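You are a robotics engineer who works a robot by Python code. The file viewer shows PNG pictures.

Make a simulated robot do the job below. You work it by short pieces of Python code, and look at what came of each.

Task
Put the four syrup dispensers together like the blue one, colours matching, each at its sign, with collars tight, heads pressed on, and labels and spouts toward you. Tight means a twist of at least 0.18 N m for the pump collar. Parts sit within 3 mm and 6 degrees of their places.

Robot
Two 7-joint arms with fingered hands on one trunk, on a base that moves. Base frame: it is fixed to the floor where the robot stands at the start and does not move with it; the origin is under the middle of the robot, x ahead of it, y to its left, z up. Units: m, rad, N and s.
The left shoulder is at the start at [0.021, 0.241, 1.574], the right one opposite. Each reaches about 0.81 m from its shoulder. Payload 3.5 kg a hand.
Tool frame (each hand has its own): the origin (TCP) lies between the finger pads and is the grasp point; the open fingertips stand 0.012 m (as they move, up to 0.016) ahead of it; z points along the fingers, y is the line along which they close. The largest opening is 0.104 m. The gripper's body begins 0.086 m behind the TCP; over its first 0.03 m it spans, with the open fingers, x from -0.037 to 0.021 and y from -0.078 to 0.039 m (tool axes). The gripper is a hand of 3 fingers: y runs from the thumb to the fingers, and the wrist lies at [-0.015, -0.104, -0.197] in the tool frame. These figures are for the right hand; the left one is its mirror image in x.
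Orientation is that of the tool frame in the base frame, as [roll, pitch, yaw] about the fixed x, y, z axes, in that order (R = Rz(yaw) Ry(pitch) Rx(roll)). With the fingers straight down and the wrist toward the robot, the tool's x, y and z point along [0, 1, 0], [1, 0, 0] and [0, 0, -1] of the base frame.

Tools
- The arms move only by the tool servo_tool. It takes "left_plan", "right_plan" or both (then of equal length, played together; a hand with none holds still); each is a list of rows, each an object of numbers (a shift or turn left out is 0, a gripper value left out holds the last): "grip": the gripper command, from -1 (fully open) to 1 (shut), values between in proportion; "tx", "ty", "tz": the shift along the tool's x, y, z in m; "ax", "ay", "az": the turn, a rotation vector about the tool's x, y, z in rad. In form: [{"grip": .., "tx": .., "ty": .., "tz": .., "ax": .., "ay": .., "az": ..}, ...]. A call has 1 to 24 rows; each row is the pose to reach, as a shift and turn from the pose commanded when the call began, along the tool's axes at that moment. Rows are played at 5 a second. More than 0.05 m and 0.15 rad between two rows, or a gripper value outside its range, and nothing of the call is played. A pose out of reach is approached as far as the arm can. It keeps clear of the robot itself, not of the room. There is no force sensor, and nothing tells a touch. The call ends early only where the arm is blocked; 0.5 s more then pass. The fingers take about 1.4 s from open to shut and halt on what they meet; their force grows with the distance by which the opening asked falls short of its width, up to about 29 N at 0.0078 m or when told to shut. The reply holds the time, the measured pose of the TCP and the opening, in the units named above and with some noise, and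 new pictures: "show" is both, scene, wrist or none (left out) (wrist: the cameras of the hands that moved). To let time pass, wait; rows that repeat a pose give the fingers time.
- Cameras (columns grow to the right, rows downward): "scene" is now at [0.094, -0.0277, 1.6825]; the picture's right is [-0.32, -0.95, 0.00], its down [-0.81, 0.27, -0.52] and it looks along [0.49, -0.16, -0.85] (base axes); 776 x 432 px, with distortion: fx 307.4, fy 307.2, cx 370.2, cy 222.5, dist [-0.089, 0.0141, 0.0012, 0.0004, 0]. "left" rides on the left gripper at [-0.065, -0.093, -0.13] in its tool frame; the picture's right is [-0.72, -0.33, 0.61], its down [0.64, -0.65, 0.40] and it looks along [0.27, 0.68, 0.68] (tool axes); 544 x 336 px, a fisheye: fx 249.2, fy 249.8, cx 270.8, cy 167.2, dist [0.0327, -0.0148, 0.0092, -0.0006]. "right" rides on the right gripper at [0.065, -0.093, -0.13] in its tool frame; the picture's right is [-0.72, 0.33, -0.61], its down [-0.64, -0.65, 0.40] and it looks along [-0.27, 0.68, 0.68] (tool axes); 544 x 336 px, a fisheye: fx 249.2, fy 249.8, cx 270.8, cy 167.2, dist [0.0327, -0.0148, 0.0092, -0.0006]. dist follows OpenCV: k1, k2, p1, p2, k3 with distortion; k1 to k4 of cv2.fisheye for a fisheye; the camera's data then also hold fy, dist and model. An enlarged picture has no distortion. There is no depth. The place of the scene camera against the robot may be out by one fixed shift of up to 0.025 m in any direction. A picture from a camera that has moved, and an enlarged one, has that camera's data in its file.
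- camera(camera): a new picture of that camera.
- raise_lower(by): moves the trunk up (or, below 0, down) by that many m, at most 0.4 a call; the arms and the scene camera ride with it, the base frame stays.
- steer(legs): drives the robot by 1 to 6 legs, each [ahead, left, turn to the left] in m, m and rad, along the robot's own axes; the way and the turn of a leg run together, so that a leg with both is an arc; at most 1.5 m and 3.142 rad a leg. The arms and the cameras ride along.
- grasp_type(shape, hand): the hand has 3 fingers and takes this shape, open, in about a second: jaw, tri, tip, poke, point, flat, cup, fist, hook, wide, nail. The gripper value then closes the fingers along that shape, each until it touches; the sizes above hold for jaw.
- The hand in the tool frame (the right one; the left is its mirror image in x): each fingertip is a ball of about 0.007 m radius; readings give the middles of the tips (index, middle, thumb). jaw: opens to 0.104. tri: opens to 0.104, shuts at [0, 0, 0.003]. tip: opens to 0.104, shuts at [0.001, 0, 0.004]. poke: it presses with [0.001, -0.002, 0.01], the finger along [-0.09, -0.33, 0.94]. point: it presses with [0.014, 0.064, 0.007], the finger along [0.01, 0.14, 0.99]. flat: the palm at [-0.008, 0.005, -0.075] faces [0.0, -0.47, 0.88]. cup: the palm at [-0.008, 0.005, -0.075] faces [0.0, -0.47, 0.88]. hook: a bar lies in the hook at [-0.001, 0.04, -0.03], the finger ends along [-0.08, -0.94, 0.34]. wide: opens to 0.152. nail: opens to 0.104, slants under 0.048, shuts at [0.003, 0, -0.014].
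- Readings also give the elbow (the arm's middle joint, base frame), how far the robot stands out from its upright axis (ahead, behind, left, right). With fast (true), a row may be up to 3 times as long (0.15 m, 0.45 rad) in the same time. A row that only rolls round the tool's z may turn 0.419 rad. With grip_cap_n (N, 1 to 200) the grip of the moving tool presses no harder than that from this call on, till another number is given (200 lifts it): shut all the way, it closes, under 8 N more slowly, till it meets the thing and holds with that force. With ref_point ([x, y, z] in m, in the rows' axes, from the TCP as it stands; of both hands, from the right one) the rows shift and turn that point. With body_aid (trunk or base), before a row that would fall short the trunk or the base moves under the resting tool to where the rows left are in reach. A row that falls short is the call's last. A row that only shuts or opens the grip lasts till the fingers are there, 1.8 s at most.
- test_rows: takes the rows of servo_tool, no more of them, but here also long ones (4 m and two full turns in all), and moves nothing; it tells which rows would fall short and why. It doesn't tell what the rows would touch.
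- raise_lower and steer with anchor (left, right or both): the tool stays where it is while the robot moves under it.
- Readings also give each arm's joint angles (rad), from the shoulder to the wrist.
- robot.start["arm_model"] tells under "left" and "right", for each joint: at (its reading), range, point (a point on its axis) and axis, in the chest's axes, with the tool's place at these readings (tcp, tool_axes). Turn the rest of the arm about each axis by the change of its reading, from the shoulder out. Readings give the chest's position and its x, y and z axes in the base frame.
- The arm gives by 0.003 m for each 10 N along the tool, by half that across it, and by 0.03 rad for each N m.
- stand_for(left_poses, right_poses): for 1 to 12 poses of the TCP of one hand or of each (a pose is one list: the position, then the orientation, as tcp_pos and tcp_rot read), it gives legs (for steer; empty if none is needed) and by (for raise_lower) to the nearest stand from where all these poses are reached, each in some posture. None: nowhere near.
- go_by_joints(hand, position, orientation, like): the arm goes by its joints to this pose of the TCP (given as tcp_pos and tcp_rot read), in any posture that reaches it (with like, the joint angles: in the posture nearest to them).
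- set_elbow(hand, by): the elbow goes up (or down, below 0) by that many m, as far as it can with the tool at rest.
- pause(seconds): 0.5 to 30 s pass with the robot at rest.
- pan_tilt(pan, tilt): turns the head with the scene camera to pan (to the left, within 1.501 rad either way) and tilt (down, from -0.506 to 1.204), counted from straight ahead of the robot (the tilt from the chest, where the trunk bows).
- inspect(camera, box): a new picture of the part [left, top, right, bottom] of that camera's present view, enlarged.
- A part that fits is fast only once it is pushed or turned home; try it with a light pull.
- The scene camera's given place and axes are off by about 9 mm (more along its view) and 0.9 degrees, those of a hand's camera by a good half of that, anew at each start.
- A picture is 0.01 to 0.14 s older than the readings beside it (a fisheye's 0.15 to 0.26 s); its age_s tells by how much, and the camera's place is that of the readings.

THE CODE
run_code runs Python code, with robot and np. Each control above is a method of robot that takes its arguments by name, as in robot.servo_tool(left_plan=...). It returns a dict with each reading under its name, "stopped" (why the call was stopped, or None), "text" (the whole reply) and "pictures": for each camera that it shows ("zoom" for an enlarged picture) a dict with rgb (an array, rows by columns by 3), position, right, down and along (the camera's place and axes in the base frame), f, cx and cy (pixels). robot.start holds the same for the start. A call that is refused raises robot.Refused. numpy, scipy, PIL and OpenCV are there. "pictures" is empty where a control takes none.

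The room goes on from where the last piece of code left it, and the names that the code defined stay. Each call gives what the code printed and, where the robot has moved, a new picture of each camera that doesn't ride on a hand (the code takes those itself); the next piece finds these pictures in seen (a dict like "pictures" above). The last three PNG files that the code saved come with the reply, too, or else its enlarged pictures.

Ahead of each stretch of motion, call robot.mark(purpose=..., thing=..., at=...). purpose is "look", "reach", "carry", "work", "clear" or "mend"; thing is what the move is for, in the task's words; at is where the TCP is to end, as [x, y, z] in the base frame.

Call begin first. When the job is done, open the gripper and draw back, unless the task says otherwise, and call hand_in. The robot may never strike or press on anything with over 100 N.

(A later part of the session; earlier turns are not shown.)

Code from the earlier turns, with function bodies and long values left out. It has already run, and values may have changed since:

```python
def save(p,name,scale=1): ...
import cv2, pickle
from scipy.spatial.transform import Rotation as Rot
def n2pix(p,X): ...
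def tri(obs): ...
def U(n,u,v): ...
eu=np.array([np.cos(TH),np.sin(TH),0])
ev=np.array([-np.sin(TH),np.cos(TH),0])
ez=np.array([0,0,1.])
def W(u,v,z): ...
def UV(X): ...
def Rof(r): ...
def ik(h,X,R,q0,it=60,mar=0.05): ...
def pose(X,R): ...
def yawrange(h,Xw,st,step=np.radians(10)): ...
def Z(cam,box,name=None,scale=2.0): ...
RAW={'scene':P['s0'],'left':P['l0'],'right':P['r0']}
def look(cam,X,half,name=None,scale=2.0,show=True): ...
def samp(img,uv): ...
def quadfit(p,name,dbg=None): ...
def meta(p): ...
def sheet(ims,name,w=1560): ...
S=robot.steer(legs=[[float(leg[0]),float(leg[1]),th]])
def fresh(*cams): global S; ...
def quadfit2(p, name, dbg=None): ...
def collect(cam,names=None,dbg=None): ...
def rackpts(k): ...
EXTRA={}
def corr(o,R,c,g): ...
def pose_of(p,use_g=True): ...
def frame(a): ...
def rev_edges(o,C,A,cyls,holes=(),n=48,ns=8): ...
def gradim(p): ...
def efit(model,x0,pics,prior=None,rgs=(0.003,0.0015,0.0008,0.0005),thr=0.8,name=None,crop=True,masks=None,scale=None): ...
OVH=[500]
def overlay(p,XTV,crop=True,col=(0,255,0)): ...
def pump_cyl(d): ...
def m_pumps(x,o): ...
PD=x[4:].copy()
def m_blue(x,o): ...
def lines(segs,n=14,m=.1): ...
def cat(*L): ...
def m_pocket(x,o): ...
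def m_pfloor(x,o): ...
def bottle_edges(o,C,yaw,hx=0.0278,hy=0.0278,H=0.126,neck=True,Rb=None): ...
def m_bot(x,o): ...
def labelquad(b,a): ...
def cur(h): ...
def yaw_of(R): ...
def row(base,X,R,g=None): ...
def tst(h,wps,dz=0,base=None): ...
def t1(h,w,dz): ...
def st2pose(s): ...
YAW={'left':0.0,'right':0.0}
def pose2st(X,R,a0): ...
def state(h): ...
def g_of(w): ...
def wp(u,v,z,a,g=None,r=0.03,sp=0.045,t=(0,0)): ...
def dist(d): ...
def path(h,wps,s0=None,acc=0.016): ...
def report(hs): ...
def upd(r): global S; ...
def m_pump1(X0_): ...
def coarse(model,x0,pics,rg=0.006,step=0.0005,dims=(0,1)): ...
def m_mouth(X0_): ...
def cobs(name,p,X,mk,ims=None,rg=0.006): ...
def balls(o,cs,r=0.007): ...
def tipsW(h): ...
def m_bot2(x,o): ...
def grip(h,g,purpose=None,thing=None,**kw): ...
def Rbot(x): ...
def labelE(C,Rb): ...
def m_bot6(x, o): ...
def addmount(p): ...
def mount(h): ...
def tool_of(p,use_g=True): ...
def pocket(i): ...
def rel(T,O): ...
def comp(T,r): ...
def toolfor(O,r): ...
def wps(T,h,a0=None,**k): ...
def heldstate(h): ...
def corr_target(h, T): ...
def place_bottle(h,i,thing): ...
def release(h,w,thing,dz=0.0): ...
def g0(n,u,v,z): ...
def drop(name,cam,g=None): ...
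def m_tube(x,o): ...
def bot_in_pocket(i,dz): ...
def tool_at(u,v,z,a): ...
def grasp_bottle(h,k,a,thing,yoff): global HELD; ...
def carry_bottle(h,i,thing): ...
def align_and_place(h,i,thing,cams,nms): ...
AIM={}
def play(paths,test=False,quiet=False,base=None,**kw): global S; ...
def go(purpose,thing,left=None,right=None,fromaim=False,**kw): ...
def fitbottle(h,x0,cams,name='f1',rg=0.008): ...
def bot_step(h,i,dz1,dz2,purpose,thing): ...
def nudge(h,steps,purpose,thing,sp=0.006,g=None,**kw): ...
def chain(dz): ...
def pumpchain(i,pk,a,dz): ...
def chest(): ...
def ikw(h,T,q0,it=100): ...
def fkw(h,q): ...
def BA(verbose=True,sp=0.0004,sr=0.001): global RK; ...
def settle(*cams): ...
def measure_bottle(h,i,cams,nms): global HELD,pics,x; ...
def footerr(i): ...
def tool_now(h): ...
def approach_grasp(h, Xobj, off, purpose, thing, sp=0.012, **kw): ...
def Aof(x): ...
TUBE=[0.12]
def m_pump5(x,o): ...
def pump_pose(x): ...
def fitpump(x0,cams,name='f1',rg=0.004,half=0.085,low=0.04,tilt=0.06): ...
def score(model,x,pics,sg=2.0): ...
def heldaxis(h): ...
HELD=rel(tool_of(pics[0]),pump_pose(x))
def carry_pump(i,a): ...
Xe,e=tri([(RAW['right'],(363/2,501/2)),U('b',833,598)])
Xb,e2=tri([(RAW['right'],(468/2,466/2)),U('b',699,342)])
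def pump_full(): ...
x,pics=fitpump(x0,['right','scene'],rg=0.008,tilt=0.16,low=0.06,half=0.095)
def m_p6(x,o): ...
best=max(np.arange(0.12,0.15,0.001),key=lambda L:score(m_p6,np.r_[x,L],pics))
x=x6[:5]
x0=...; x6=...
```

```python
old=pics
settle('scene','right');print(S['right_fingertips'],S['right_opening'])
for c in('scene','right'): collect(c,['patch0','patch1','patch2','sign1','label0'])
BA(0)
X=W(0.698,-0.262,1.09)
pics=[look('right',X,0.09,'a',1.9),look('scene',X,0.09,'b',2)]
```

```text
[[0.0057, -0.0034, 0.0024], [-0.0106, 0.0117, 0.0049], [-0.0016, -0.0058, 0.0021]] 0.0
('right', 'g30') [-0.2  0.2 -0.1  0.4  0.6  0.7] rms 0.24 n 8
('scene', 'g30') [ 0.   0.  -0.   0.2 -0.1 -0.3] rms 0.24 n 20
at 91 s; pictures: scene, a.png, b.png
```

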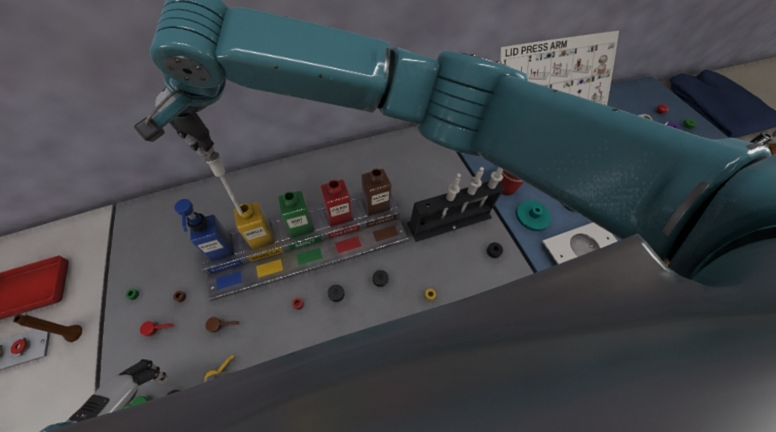

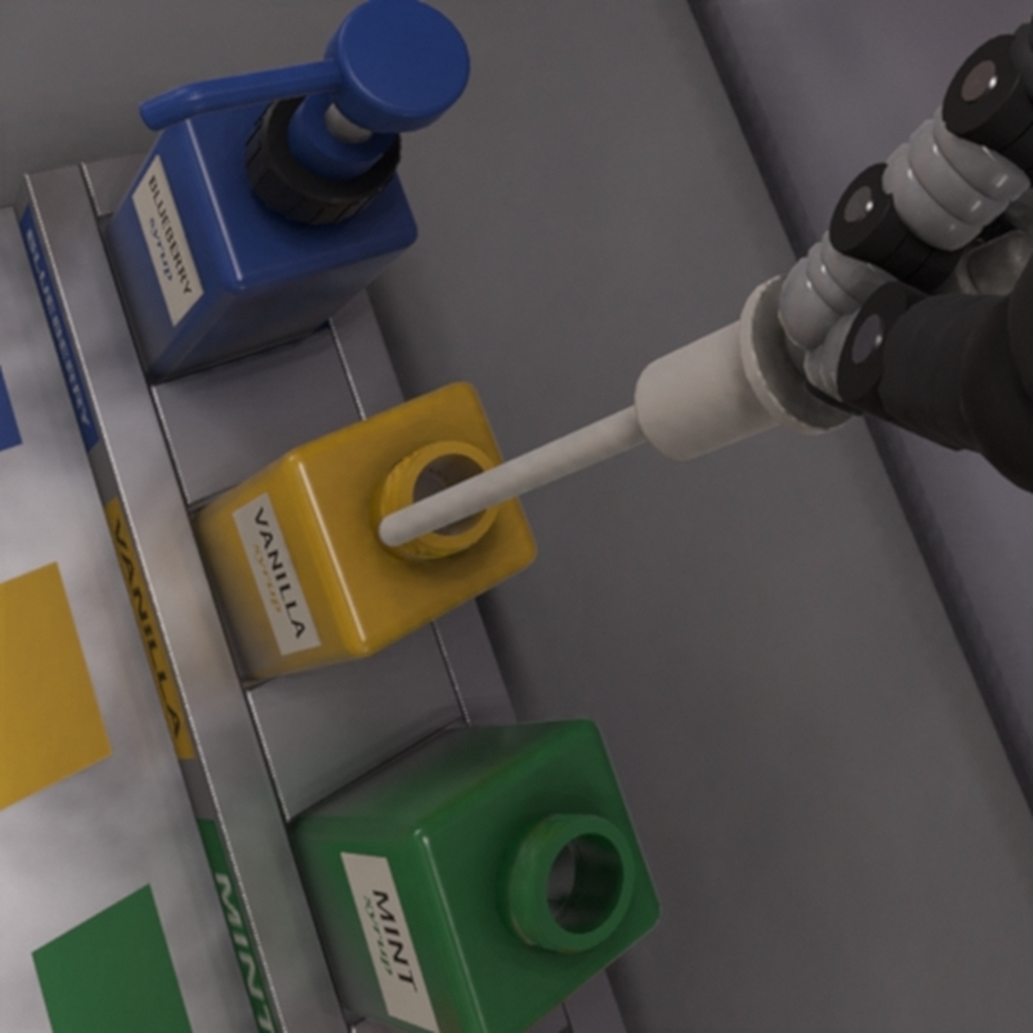

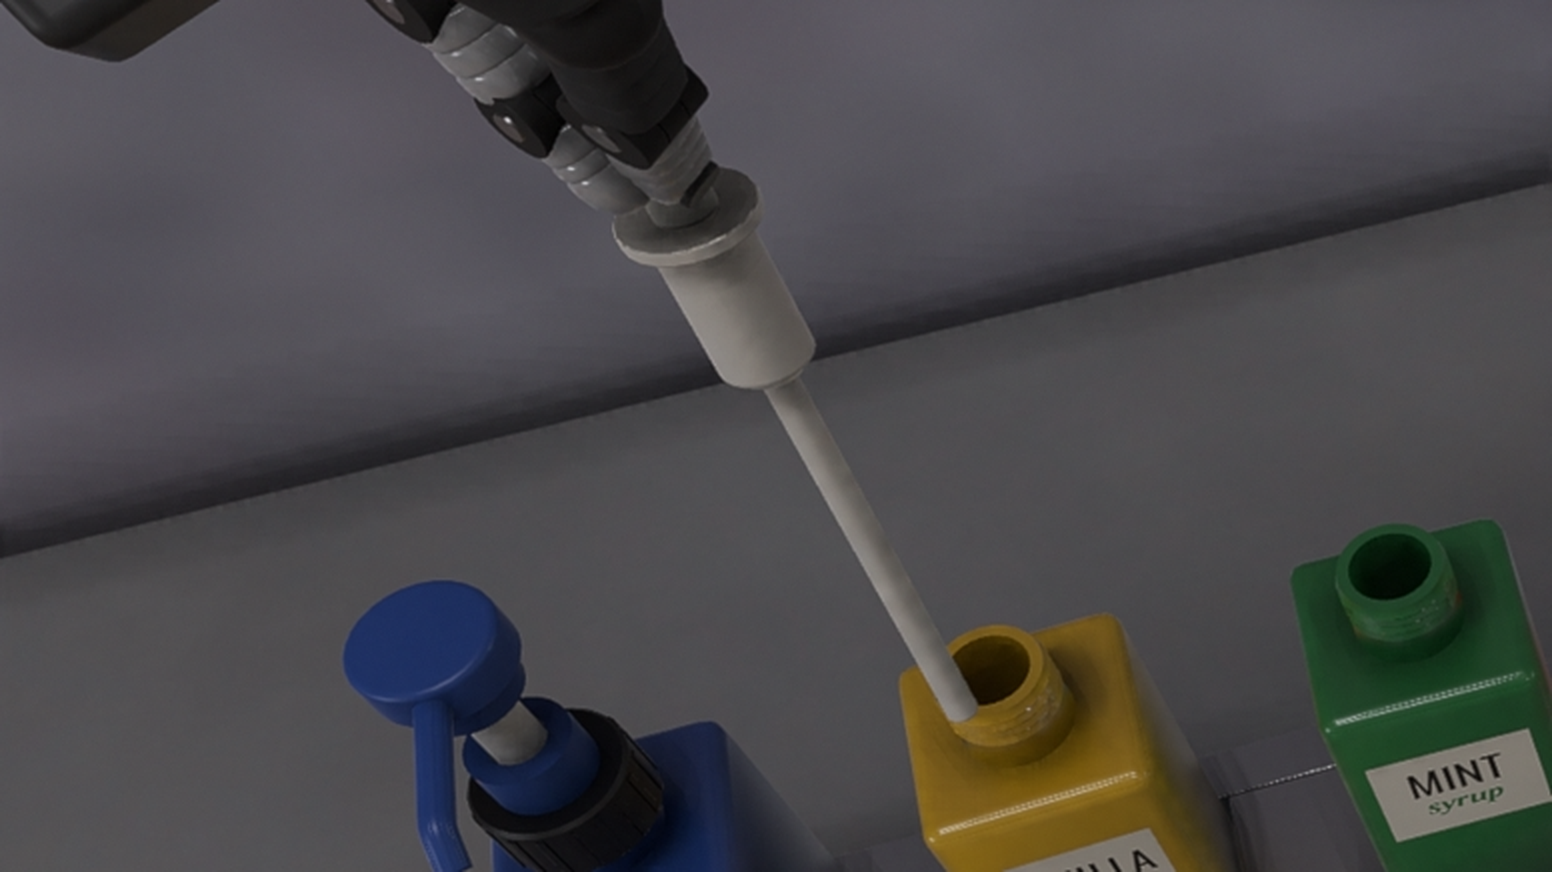

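```python
L=[tri([U('a',*a),U('b',*b)]) for a,b in[((394,530),(962,709)),((672,411),(768,358)),((812,352),(686,208))]]
for X,e in L: print(UV(X),e)
print(np.linalg.norm(L[0][0]-L[2][0]),np.linalg.norm(L[1][0]-L[2][0]))
a=L[2][0]-L[0][0];a/=a[2];x0=np.r_[UV(L[2][0]),-a@ev,a@eu];TUBE[0]=np.linalg.norm(L[0][0]-L[2][0]);print(x0)
x6=efit(m_p6,np.r_[x0,TUBE[0]],pics,prior=[.003,.003,.003,.05,.05,.01],rgs=(0.0012,0.0008,0.0005),name='f1');print(x6,efit.n,score(m_p6,x6,pics))
```

```text
[ 0.6791 -0.2638  1.0189] [0.0015738583361212624, 0.0015738583361211704]
[ 0.694  -0.2647  1.1229] [0.0005015434257132473, 0.0005015434257133154]
[ 0.7002 -0.2651  1.1584] [0.00031945341276254786, 0.0003194534127626008]
0.14113425512330993 0.03602641538863494
[ 0.7002 -0.2651  1.1584  0.0091  0.1508]
[ 0.702  -0.2647  1.1569 -0.0029  0.1566  0.1402] [189, 103] 266.7862323444363
at 91 s; pictures: f1.png
```

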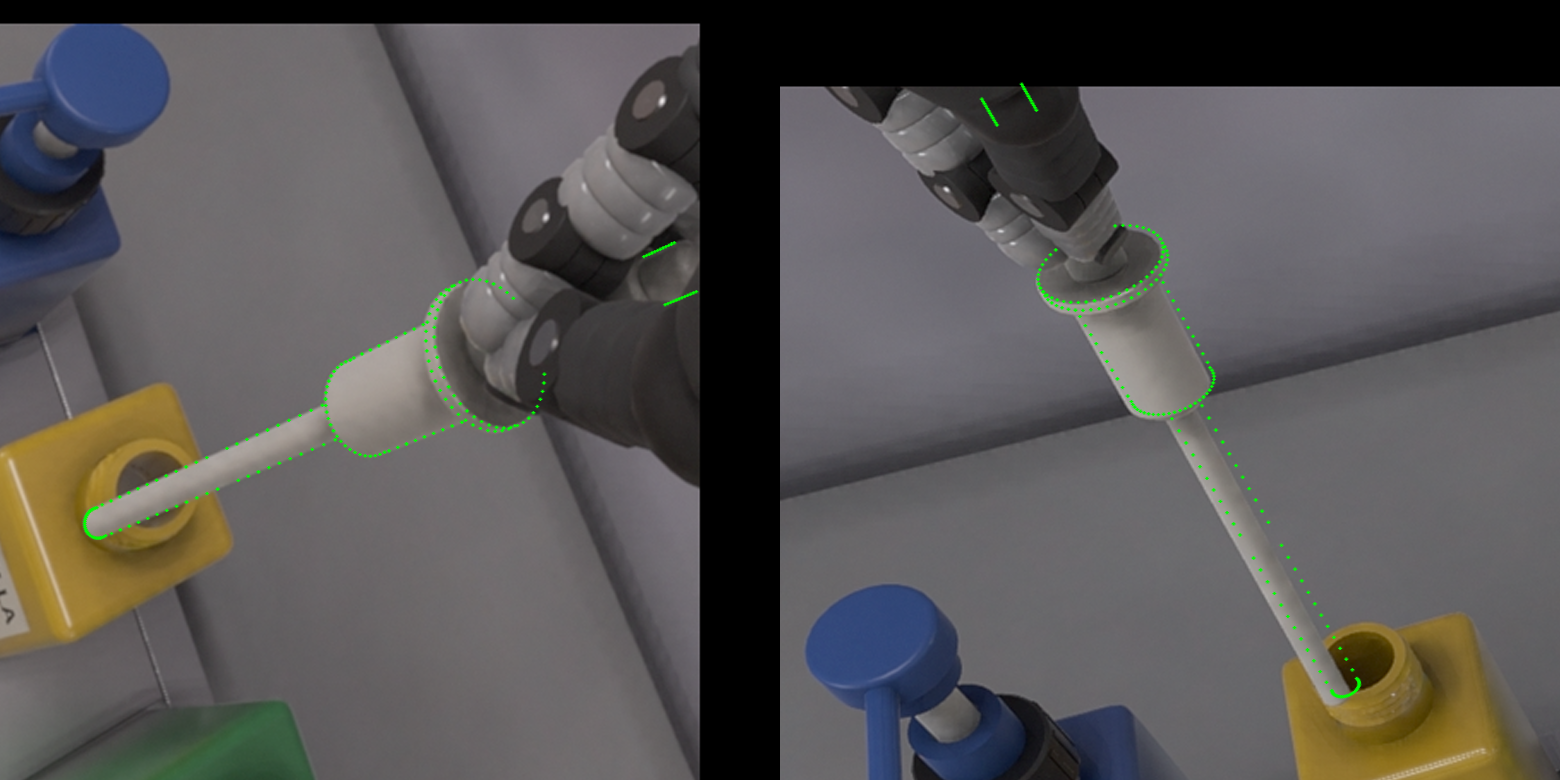

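```python
x=x6[:5].copy();x[3]=0.003;TUBE[0]=0.140
HELD=rel(tool_of(pics[0]),pump_pose(x))
def tool_for_axis(h,C,A=ez):
    # tool pose that puts the held part's origin at C with its axis along A, by the least turn from now
    T=tool_now(h);O=comp(T,HELD);a=O[1][:,2];ax=np.cross(a,A);n=np.linalg.norm(ax)
    Q=Rot.from_rotvec(ax/n*np.arcsin(n)).as_matrix() if n>1e-9 else np.eye(3)
    R=Q@T[1];return C-R@HELD[0],R
def delta_to(h,T):
    a=pose2st(*tool_now(h),YAW[h]);return pose2st(*T,YAW[h])-a
N1=EXTRA['neck1']
d=delta_to('right',tool_for_axis('right',N1+(0.140+0.02)*ez));print(d)
r=nudge('right',[d,d-[0,0,0.01,0,0,0]],'carry','pump',sp=0.012,grip_cap_n=10)
def measure_pump(i,nms,tilt=0.06,rg=0.005,low=0.06,half=0.09):
    global x,pics,HELD
    settle('scene','right');print(S['right_fingertips'],S['right_opening'])
    for c in('scene','right'): collect(c,nms)
    BA(0)
    x,pics=fitpump(heldaxis('right'),['right','scene'],rg=rg,tilt=tilt,low=low,half=half)
    HELD=rel(tool_of(pics[0]),pump_pose(x));N=UV(EXTRA['neck%d'%i]);C=W(*x[:3]);A=Aof(x)
    print('tube end - neck',np.round((UV(C-0.14*A)-N)*1000,1),'body end - neck',np.round((UV(C-0.0355*A)-N)*1000,1),'flange - neck',np.round((UV(C)-N)*1000,1))
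measure_pump(1,['patch0','patch1','patch2','sign1','label0'])
```

```text
[-0.0011  0.0012 -0.0013  0.0003 -0.003  -0.1554]
right uvz [ 0.6979 -0.2618  1.1649] yaw 35.1 tilt [  -1.  -157.4] open 0.0 q [1.222, -0.019, -1.342, 1.443, 0.567, -1.234, 0.787]
t 92.4 stopped None chest [ 0.21   -0.3902  1.4147]
  reached-aim [-1.9 -1.9  1.2  0.9  2.  -2. ]
[[0.0057, -0.0034, 0.0024], [-0.0108, 0.0116, 0.0052], [-0.0029, -0.0082, 0.0038]] 0.0
('right', 'g31') [ 0.5 -0.   0.3  0.1 -0.8 -1.1] rms 0.25 n 12
('scene', 'g31') [ 0.   0.  -0.   0.2 -0.1 -0.2] rms 0.24 n 20
pump [ 0.7055 -0.2635  1.1441] tilt [ 20.7 -27.4] sd [0.27 0.06 0.28 0.8  1.48] [181, 190]
tube end - neck [5.2 2.9 7.5] body end - neck [  2.3   0.7 111.9] flange - neck [  1.3  -0.  147.4]
at 93 s; pictures: scene, f1.png
```

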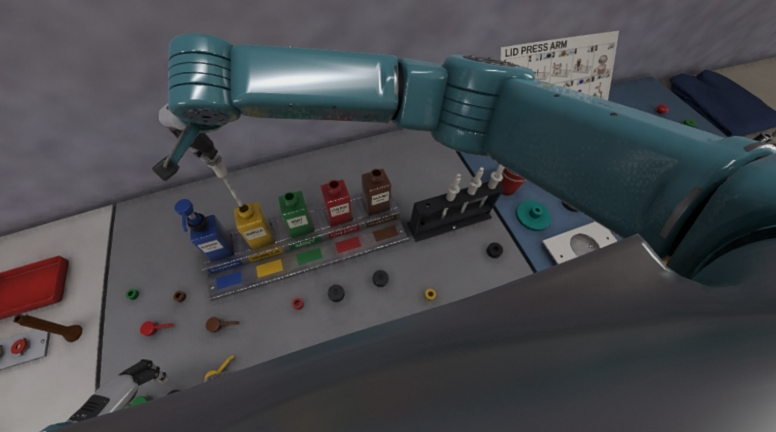

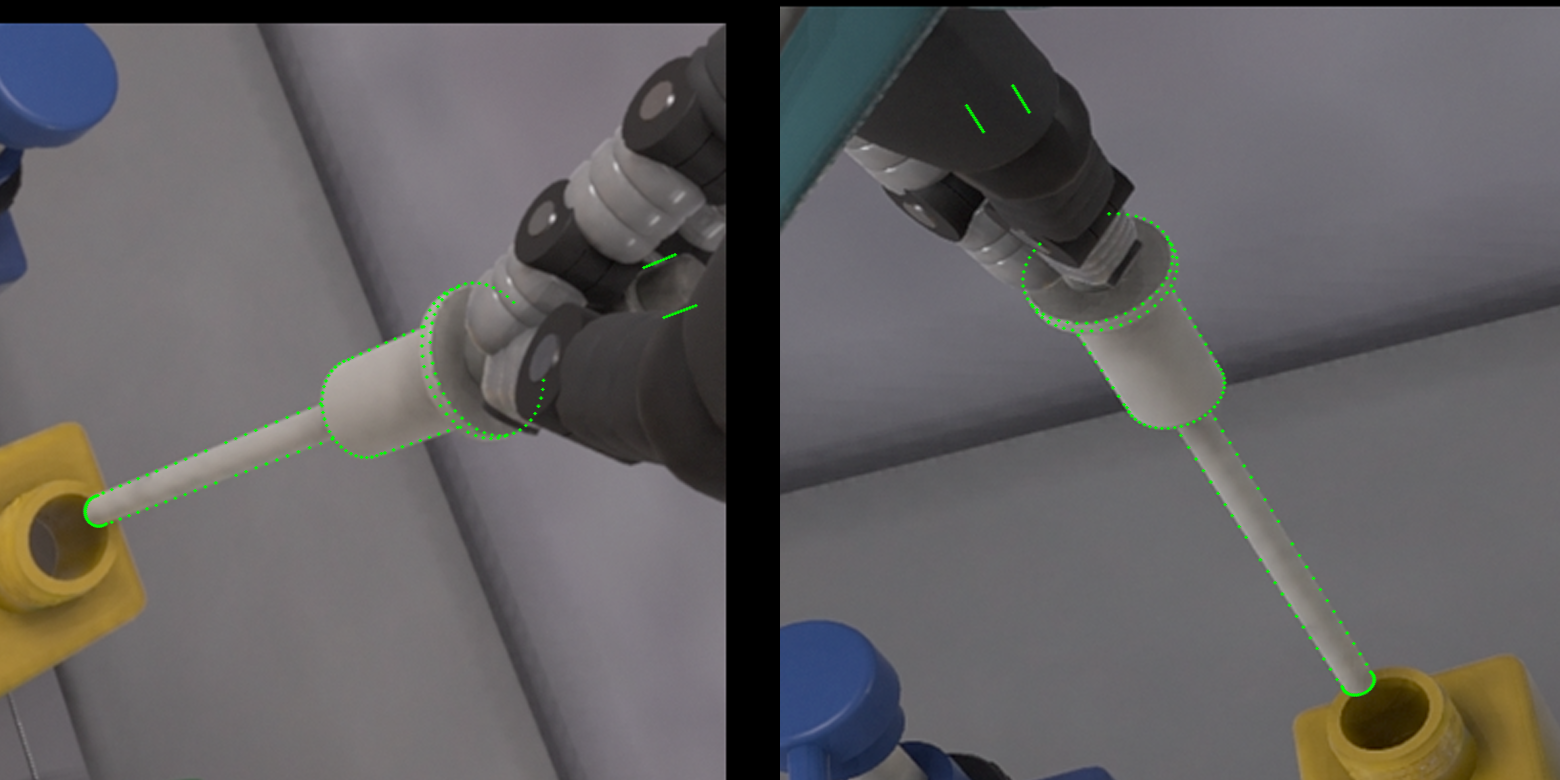

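```python
def pump_feed(i,nms):
    N=EXTRA['neck%d'%i]
    d=delta_to('right',tool_for_axis('right',N+(0.140+0.005)*ez));d2=d.copy();d2[2]-=0.145-0.0475;d1=d.copy();d1[2]-=0.012
    ws=[]
    for dd,sp in((d,0.008),(d1,0.007),(d2,0.025)):
        w=wp(0,0,0,0,sp=sp,r=0.001);w['s']=AIM['right']+dd;ws.append(w)
    r=go('carry','pump',right=ws,fromaim=True)
    measure_pump(i,nms,tilt=0.04,rg=0.004,low=0.02,half=0.06)
pump_feed(1,['patch0','patch1','patch2','sign1','label0'])
```

```text
right uvz [ 0.6956 -0.2608  1.0662] yaw 35.3 tilt [ -22.4 -131.4] open 0.0 q [1.169, -0.045, -1.557, 1.276, 0.534, -1.018, 0.89]
t 94.9 stopped None chest [ 0.2099 -0.3909  1.4131]
  reached-aim [-3.5 -1.4  2.3  2.8  1.1 -3.4]
[[0.0057, -0.0034, 0.0024], [-0.0108, 0.0116, 0.0052], [-0.0029, -0.0082, 0.0038]] 0.0
('right', 'g32') [ 0.3  0.3  0.1  0.6 -0.2  0.5] rms 0.25 n 16
('scene', 'g32') [ 0.   0.  -0.   0.2 -0.  -0.1] rms 0.23 n 20
pump [ 0.7019 -0.2636  1.0456] tilt [ -0.5 -19.8] sd [0.2  0.04 0.23 1.07 1.69] [133, 124]
tube end - neck [  0.6  -0.1 -91. ] body end - neck [-1.5 -0.1 13.5] flange - neck [-2.2 -0.1 49. ]
at 95 s; pictures: scene, f1.png
```

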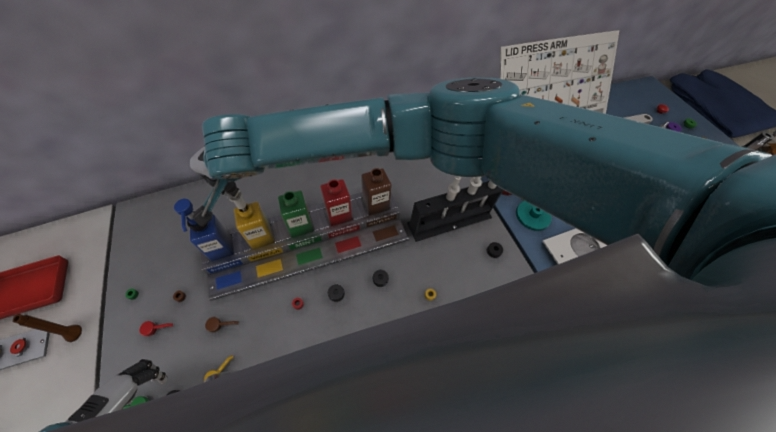

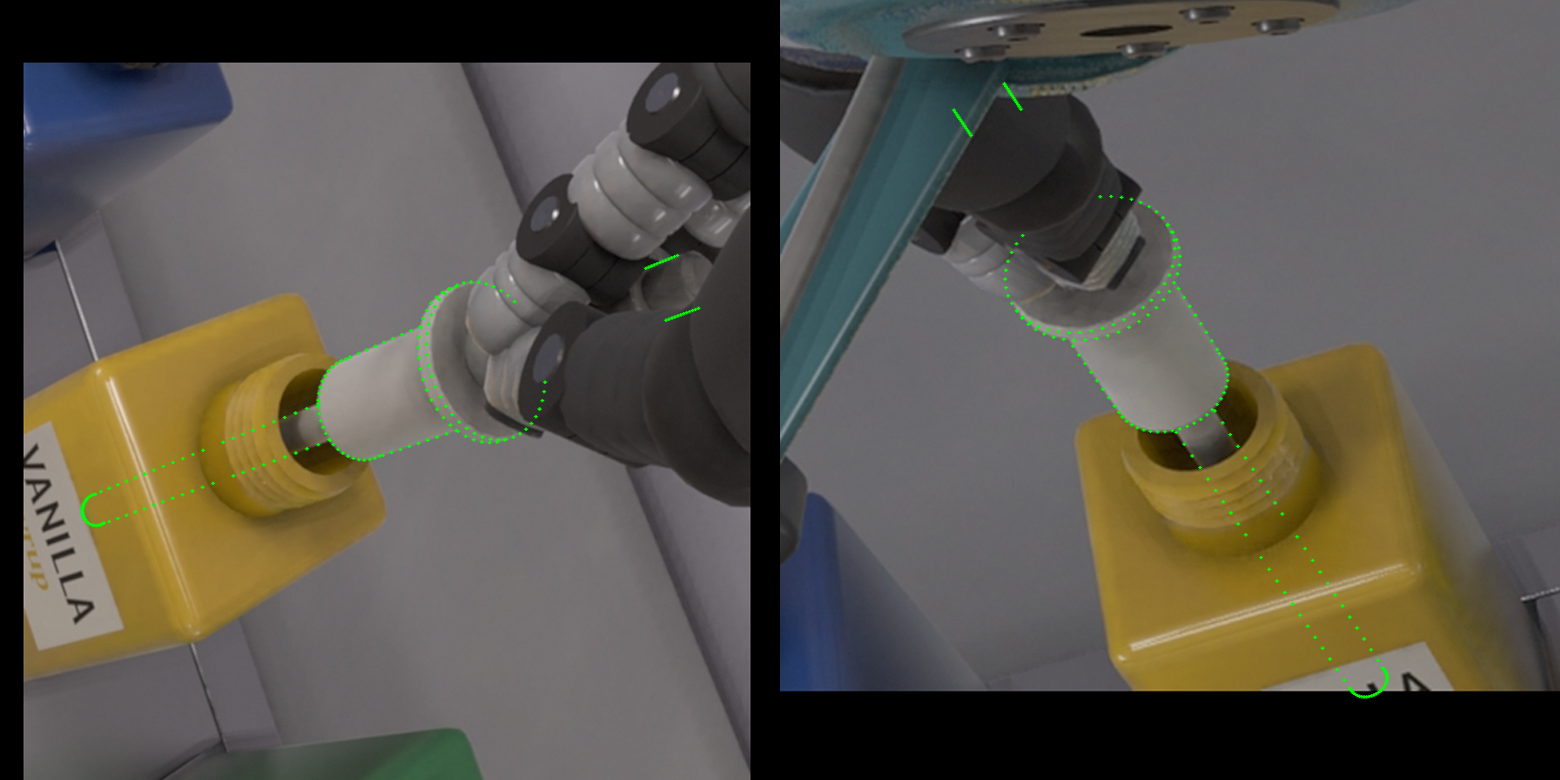

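```python
def occl(X,o,C,A,cyls):
    e1,e2,a=frame(A);B=np.array([e1,e2,a]);ol=B@(o-C);Xl=(X-C)@B.T;Dd=ol-Xl;hid=np.zeros(len(X),bool)
    for r,z0,z1 in cyls:
        aa=(Dd[:,:2]**2).sum(1);bb=(Xl[:,:2]*Dd[:,:2]).sum(1);cc=(Xl[:,:2]**2).sum(1)-r*r;di=bb*bb-aa*cc;sq=np.sqrt(np.maximum(di,0))
        t0,t1=(-bb-sq)/aa,(-bb+sq)/aa;s0_,s1_=(z0-Xl[:,2])/Dd[:,2],(z1-Xl[:,2])/Dd[:,2]
        hid|=(di>0)&(np.minimum(t1,np.maximum(s0_,s1_))>np.maximum(np.maximum(t0,np.minimum(s0_,s1_)),0)+1e-6)
    return hid
ZN=0.9964
def m_pn(x,o):
    C,A=W(*x[:3]),Aof(x);N=W(x[5],x[6],ZN)
    cy=pump_full();cy[0]=cy[0][:3]+('',)
    X,T,v=rev_edges(o,C,A,cy,ns=12)
    below=X[:,2]<ZN;Y=X+(o-X)*((ZN-X[:,2])/(o[2]-X[:,2]))[:,None];v&=~below|(np.linalg.norm(Y-N,axis=1)<0.0095)&(X[:,2]>ZN-0.02)
    X2,T2,v2=rev_edges(o,N,ez,[(0.0132,-0.02,0,'t')],holes=[(0.0100,0)]);v2&=~occl(X2,o,C,A,[(r+.0005,a,b) for r,a,b,f in cy])
    return cat((X,T,v),(X2,T2,v2))
def fit_pn(i,xp,pics):
    N=UV(EXTRA['neck%d'%i]);y=efit(m_pn,np.r_[xp,N[:2]],pics,prior=[.003,.003,.002,.02,.02,.002,.002],rgs=(0.0012,0.0008,0.0005,0.0003),name='f1')
    C,A=W(*y[:3]),Aof(y);e=UV(W(y[5],y[6],ZN)-(C-0.0355*A));print(y,np.round(efit.sd*1000,2),efit.n,'\nneck - body end',np.round(e*1000,2));return y,e
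y,e=fit_pn(1,x,pics)
```

```text
[ 0.702  -0.2636  1.0455 -0.002  -0.0177  0.7043 -0.2634] [0.23 0.06 0.26 2.11 3.81 0.07 0.05] [165, 163] 
neck - body end [  1.68   0.29 -13.61]
at 95 s; pictures: f1.png
```

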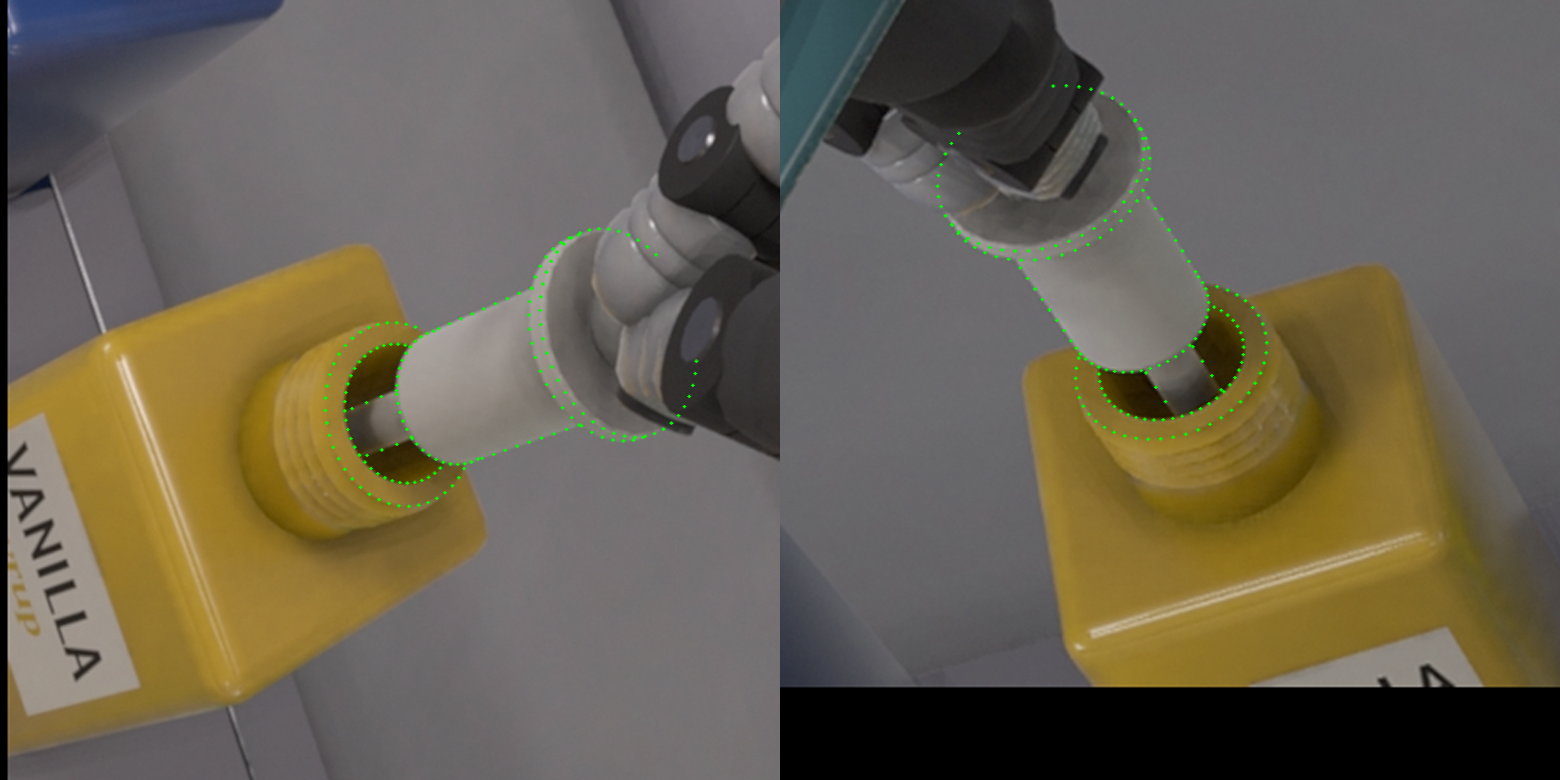

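```python
def pump_seat(i,y,e,nms):
    global HELD
    HELD=rel(tool_of(pics[0]),pump_pose(y));A=Aof(y);A2=(A+2*ez)/np.linalg.norm(A+2*ez)
    d=delta_to('right',tool_for_axis('right',W(y[5],y[6],ZN-e[2]-0.003)+0.0355*A2,A2));d2=d.copy();d2[2]+=e[2]+0.003-0.004
    print(d*1000)
    nudge('right',[d,d2],'carry','pump',sp=0.006)
    measure_pump2(i,nms)
def measure_pump2(i,nms):
    global x,pics,HELD,y,e
    settle('scene','right');print(S['right_fingertips'])
    for c in('scene','right'): collect(c,nms)
    BA(0);x0=heldaxis('right');N=UV(EXTRA['neck%d'%i]);X=W(*x0[:3])-0.02*ez
    pics=[look(c,X,0.05) for c in('right','scene')]
    x1=coarse(m_pn,np.r_[x0,N[:2]],pics,0.002,0.0005,(0,1,2))
    y,e=fit_pn(i,x1[:5],pics);x=y[:5];HELD=rel(tool_of(pics[0]),pump_pose(y));print('held',HELD[0])
NV=['patch0','patch1','patch2','sign1','label0']
print(HELD[0]);pump_seat(1,y,e,NV)
```

```text
[-0.004   0.0015  0.022 ]
[ 2.3475  0.2164 -2.916   0.0434  1.3493 11.8021]
right uvz [ 0.6987 -0.2605  1.0491] yaw 35.2 tilt [ -16.5 -117.3] open 0.0 q [1.14, -0.061, -1.56, 1.211, 0.531, -0.967, 0.873]
t 96.5 stopped None chest [ 0.2099 -0.3908  1.4131]
  reached-aim [-2.7 -1.3  2.7  0.9  5.6 -1.2]
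[[0.0057, -0.0034, 0.0024], [-0.0108, 0.0116, 0.0052], [-0.0029, -0.0082, 0.0038]]
('right', 'g33') [-0.3 -0.2 -0.6 -0.9  0.  -0.2] rms 0.33 n 16
('scene', 'g33') [ 0.   0.  -0.   0.2  0.  -0.1] rms 0.23 n 20
[ 0.7051 -0.2635  1.0279 -0.0068  0.0069  0.7043 -0.2634] [0.25 0.08 0.34 3.39 8.93 0.07 0.05] [115, 122] 
neck - body end [-0.56  0.36  4.03]
held [-0.0041  0.0015  0.0214]
at 97 s; pictures: scene, f1.png
```

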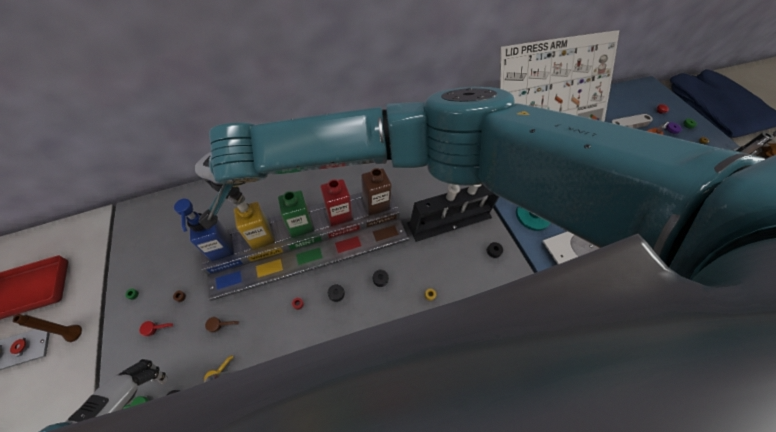

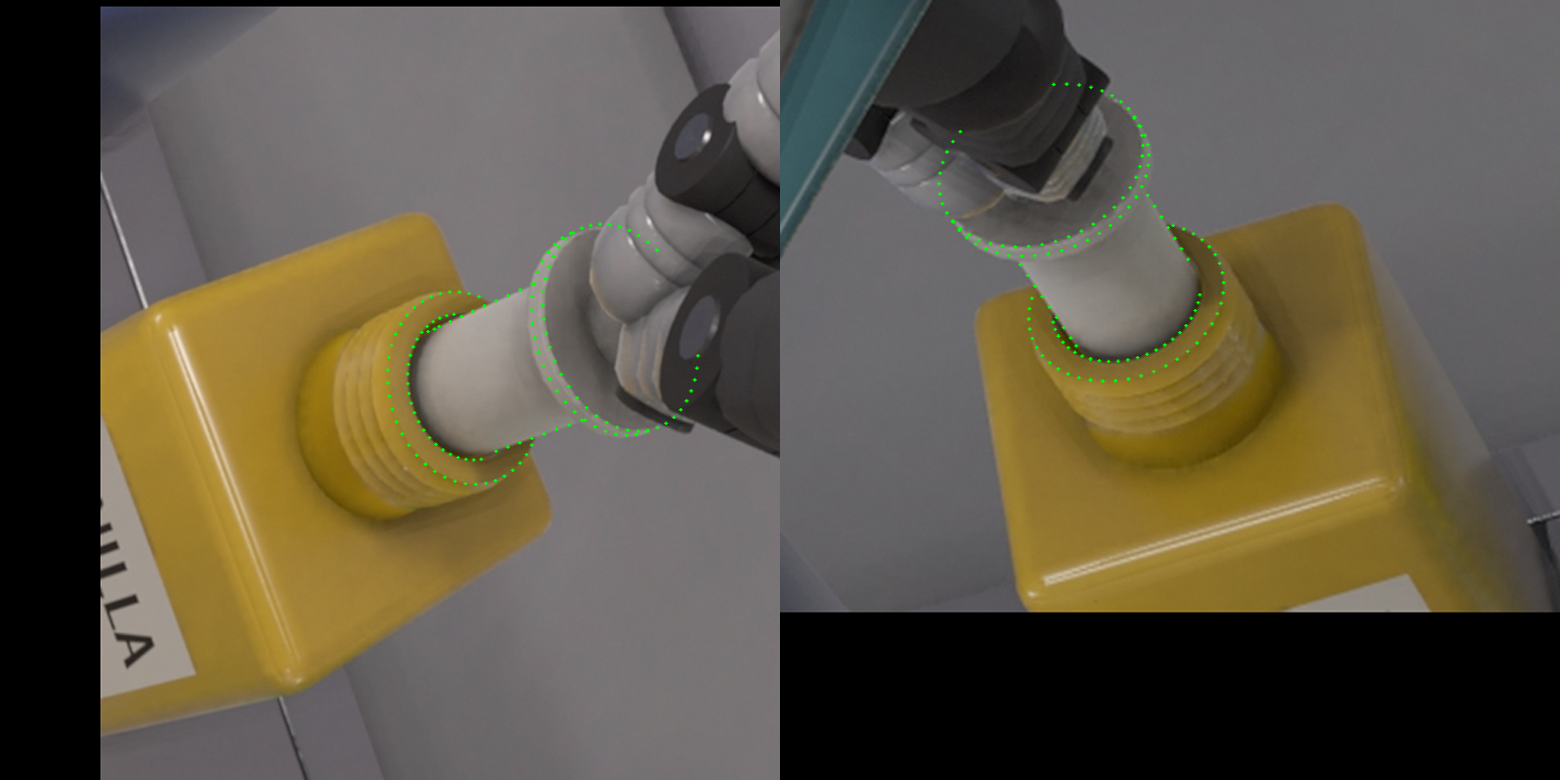

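```python
nudge('right',[[-0.0004,0.0002,0.9990-y[2]]],'carry','pump',sp=0.008)
measure_pump2(1,NV)
```

```text
right uvz [ 0.698  -0.2595  1.0199] yaw 35.2 tilt [ -16.5 -117.3] open 0.0 q [1.089, -0.087, -1.576, 1.131, 0.489, -0.904, 0.873]
t 98.3 stopped None chest [ 0.2098 -0.3908  1.4131]
  reached-aim [-3.  -0.4  2.4  0.9  5.6 -1.2]
[[0.0057, -0.0034, 0.0024], [-0.0108, 0.0116, 0.0052], [-0.0029, -0.0082, 0.0038]]
('right', 'g34') [ 0.   0.   0.  -0.5 -0.4 -0.3] rms 0.32 n 16
('scene', 'g34') [ 0.   0.  -0.   0.1 -0.  -0.1] rms 0.20 n 20
[ 0.7049 -0.2627  0.9966 -0.002   0.005   0.7043 -0.2633] [ 0.29  0.07  0.33 10.85 11.78  0.12  0.1 ] [48, 48] 
neck - body end [-0.44 -0.58 35.31]
held [-0.004   0.001   0.0244]
at 99 s; pictures: scene, f1.png
```

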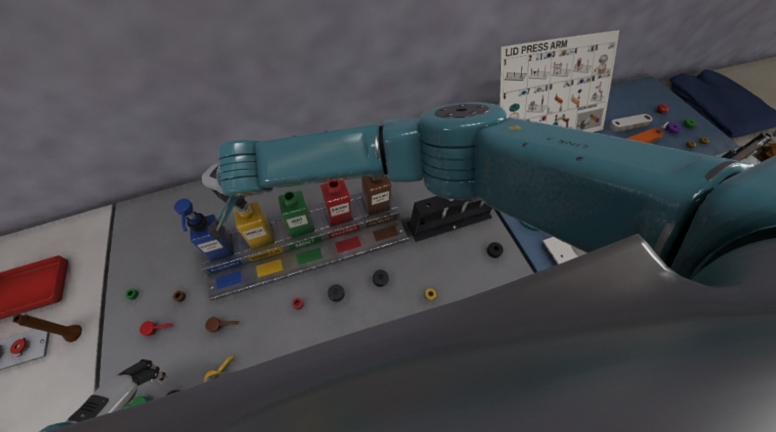

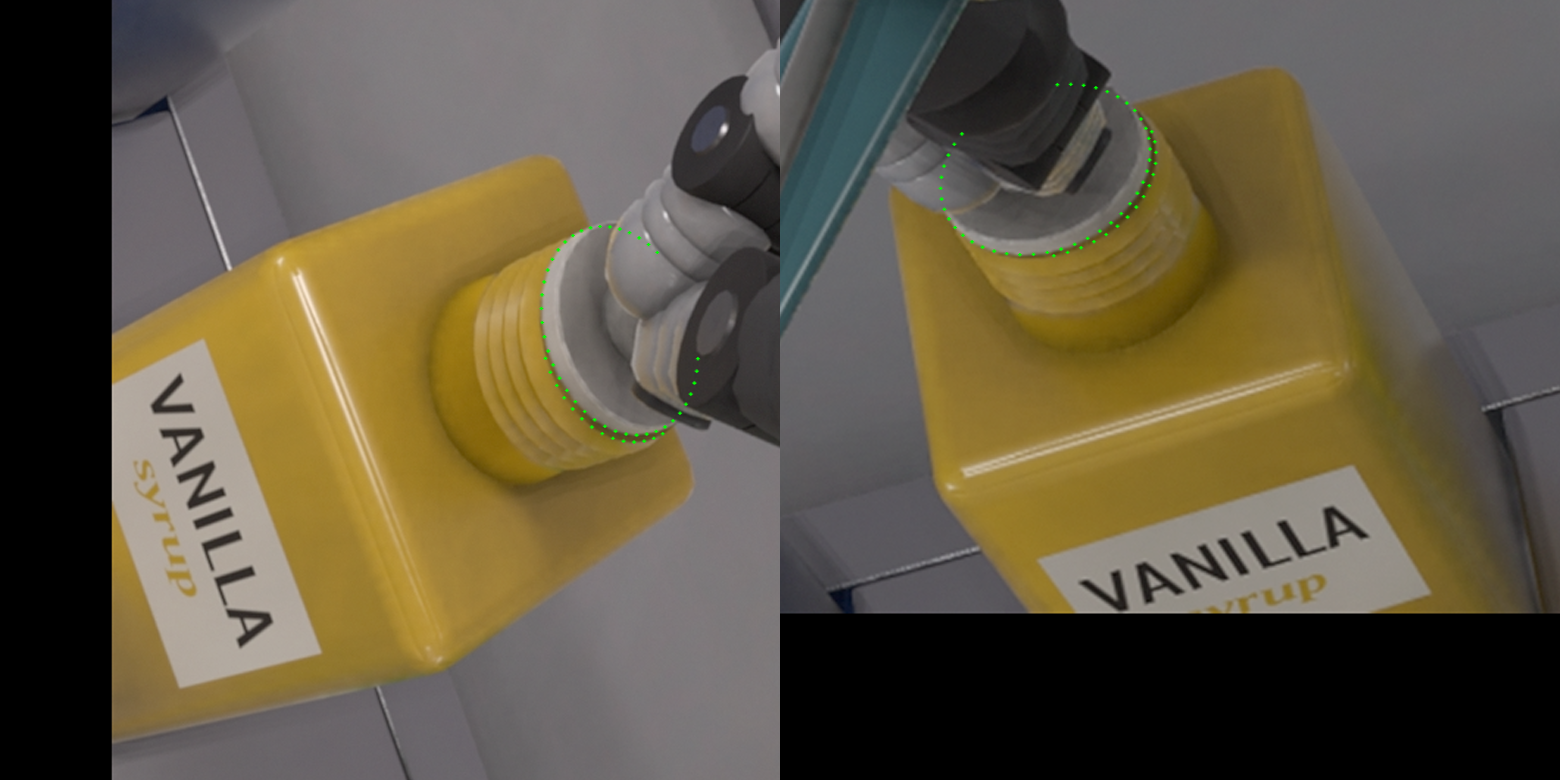

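```python
def to_pump(k):
    s_=state('right');p0=UV(EXTRA['pump%d'%k]);a=np.degrees(s_[3])
    r=go('reach','pump',right=[wp(s_[0],s_[1],1.085,a,r=0.025,sp=0.025,t=s_[4:]*0.5),wp(p0[0],p0[1]+0.002,1.085,0,r=0.02),wp(p0[0],p0[1]+0.002,1.052,0,sp=0.014)])
    settle('scene','right');collect('right',['patch2','patch3','patch4','sign3','sign4'])
    ims=[];OVH[0]=390
    print(cobs('pump%d'%k,look('right',EXTRA['pump%d'%k],0.055),EXTRA['pump%d'%k],m_pump1,ims,0.003))
    BA(0);return r
def take_pump(k):
    global HELD
    approach_grasp('right',EXTRA['pump%d'%k],[-0.002,0.0,0.023],'reach','pump')
    grip('right',1,grip_cap_n=8)
    HELD=(np.array([-0.002,0,0.023]),cur('right')[1].T)
release('right',0.04,'pump')
to_pump(1);take_pump(1)
r=carry_pump(2,25);OVH[0]=780
NMi=['patch1','patch2','patch3','sign2','sign3']
measure_pump(2,NMi,tilt=0.14,rg=0.006)
```

```text
right uvz [ 0.7001 -0.2592  1.0196] yaw 35.2 tilt [ -16.5 -117.3] open 0.0392 q [1.087, -0.087, -1.576, 1.126, 0.489, -0.901, 0.871]
t 100.4 stopped None chest [ 0.2099 -0.3909  1.4131]
right uvz [ 0.6128 -0.7032  1.0519] yaw 0.2 tilt [-6.  -0.6] open 0.0395 q [0.949, 1.246, -1.436, 2.117, 0.513, -0.949, 1.196]
t 104.0 stopped None chest [ 0.21   -0.3912  1.4121]
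  reached-aim [-0.4 -1.4 -0.1  3.2 -6.  -0.6]
[-0.0002  0.0007]
('right', 'g35') [ 0.3 -0.3 -0.3 -1.3 -0.5 -0.9] rms 0.39 n 21
shift [  0.3644   0.9691 -38.5801]
right uvz [ 0.6126 -0.702   1.0138] yaw 0.2 tilt [-6.  -0.6] open 0.0395 q [0.895, 1.189, -1.485, 2.026, 0.401, -0.885, 1.264]
t 105.6 stopped None chest [ 0.2096 -0.3909  1.4155]
  reached-aim [-1.  -1.2  0.4  3.2 -6.  -0.6]
right uvz [ 0.6127 -0.7021  1.0139] yaw 0.2 tilt [-6.  -0.6] open 0.0044 q [0.894, 1.189, -1.485, 2.026, 0.401, -0.883, 1.264]
t 107.8 stopped None chest [ 0.2096 -0.3908  1.4155]
[[0.0065, 0.0079, 0.0038], [-0.0117, 0.0078, 0.0039], [0.0007, -0.0104, 0.004]]
right uvz [ 0.7031 -0.3594  1.1788] yaw 24.9 tilt [8.4 3.2] open 0.0028 q [1.365, 0.251, -1.408, 1.613, 0.848, -1.272, 0.942]
t 111.5 stopped None chest [ 0.2103 -0.3916  1.4135]
  reached-aim [ 0.5 -0.3  3.8 -2.1  8.4  3.2]
[[0.0065, 0.0071, 0.0039], [-0.0112, 0.0073, 0.004], [0.0007, -0.0104, 0.004]] 0.0028
('right', 'g36') [ 0.   0.2  0.1  0.5 -0.2  0.4] rms 0.46 n 8
('scene', 'g36') [ 0.   0.   0.   0.1 -0.  -0. ] rms 0.20 n 20
pump [ 0.7055 -0.3616  1.1537] tilt [16.2 51. ] sd [0.23 0.05 0.27 0.74 1.56] [192, 193]
tube end - neck [-5.   1.5 17.7] body end - neck [  0.3  -0.2 122. ] flange - neck [  2.1  -0.8 157.5]
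at 112 s; pictures: scene, f1.png
```

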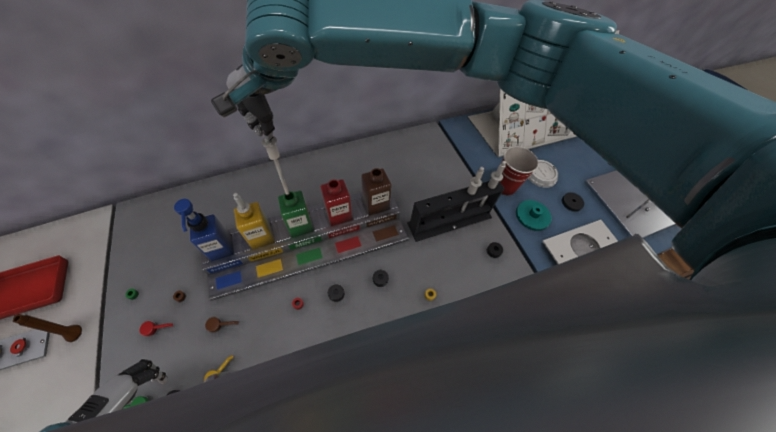

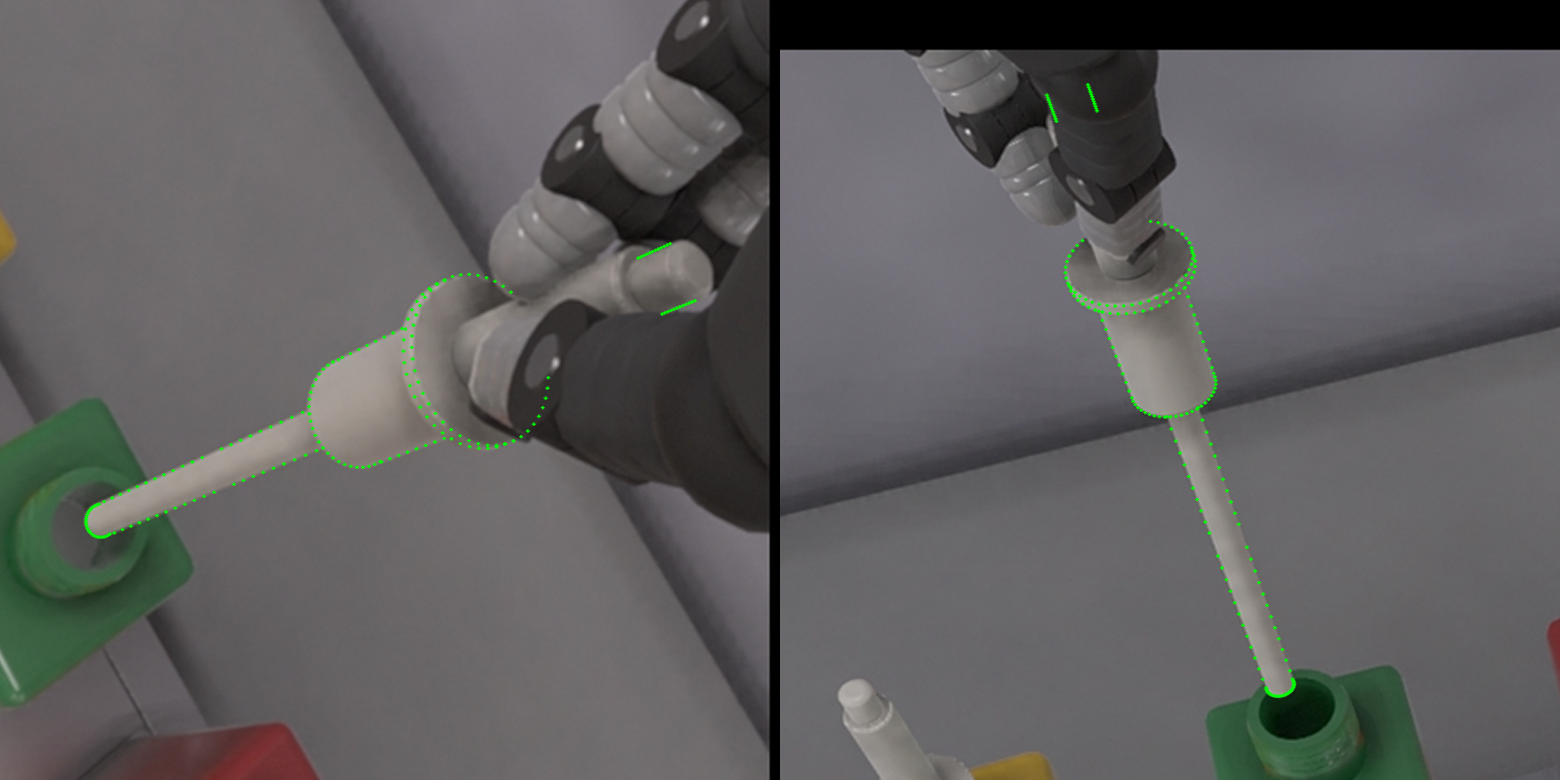

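```python
def pump_feed(i,nms):
    N=EXTRA['neck%d'%i]
    d=delta_to('right',tool_for_axis('right',N+(0.140+0.008)*ez));d2=d.copy();d2[2]-=0.148-0.0475;d1=d.copy();d1[2]-=0.014
    ws=[]
    for dd,sp in((d,0.01),(d1,0.009),(d2,0.028)):
        w=wp(0,0,0,0,sp=sp,r=0.002);w['s']=AIM['right']+dd;ws.append(w)
    r=go('carry','pump',right=ws,fromaim=True)
    measure_pump2(i,nms)
def pump_in(i,nms):
    pump_feed(i,nms)
    if np.abs(e[:2]).max()>0.004 or abs(e[2]+0.012)>0.004: print('odd');return False
    h0=HELD[0].copy();pump_seat(i,y,e,nms)
    if e[2]<0.002 or abs(HELD[0][2]-h0[2])>0.002: print('caught?');return False
    nudge('right',[[e[0]*.5,e[1]*.5,0.9990-y[2]]],'carry','pump',sp=0.008);return True
ok=pump_in(2,NMi)
settle('scene','right');look('right',EXTRA['neck2'],0.04,'a',1.3)
```

```text
right uvz [ 0.6993 -0.3581  1.0666] yaw 24.9 tilt [ -7.9 -49.5] open 0.0028 q [1.18, 0.227, -1.545, 1.527, 0.579, -1.098, 1.028]
t 114.0 stopped None chest [ 0.2101 -0.3911  1.4144]
  reached-aim [ 0.1 -0.2  1.8 -2.8  8.2  1.5]
[[0.0065, 0.0071, 0.0039], [-0.0112, 0.0073, 0.004], [0.0007, -0.0104, 0.004]]
('right', 'g37') [-0.2  0.4 -0.2  0.9  0.4  0.2] rms 0.39 n 8
('scene', 'g37') [ 0.   0.   0.  -0.  -0.1  0.2] rms 0.27 n 20
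[ 0.703  -0.3603  1.0437  0.0002 -0.0069  0.7034 -0.3608] [0.19 0.05 0.25 1.64 2.91 0.07 0.05] [162, 174] 
neck - body end [  0.16  -0.48 -11.81]
held [-0.0025  0.0007  0.0238]
[ 0.4255 -0.4753 -2.9867  0.0223 -0.1627  4.5668]
right uvz [ 0.7014 -0.3583  1.0488] yaw 24.7 tilt [ -8.5 -48.6] open 0.0028 q [1.152, 0.216, -1.553, 1.485, 0.553, -1.063, 1.026]
t 115.3 stopped None chest [ 0.21   -0.3911  1.4143]
  reached-aim [ 1.7  0.  -0.2 -4.8  7.9 -2.2]
[[0.0065, 0.0071, 0.0039], [-0.0112, 0.0073, 0.004], [0.0007, -0.0104, 0.004]]
('right', 'g38') [-0.5 -0.2 -0.1 -0.4  1.1 -0.3] rms 0.32 n 8
('scene', 'g38') [ 0.   0.   0.  -0.  -0.   0.1] rms 0.27 n 20
[ 0.7047 -0.3603  1.0267 -0.007   0.005   0.7034 -0.3608] [0.21 0.05 0.29 2.94 7.81 0.06 0.06] [131, 133] 
neck - body end [-1.1  -0.25  5.19]
held [-0.0027  0.0006  0.0239]
right uvz [ 0.701  -0.3589  1.0233] yaw 24.9 tilt [ -9.7 -50.4] open 0.0029 q [1.101, 0.199, -1.567, 1.426, 0.503, -1.011, 1.031]
t 117.0 stopped None chest [ 0.21   -0.3912  1.4144]
  reached-aim [ 1.9 -0.4  2.  -1.8  6.6 -3.9]
at 118 s; pictures: scene, f1.png, a.png
```

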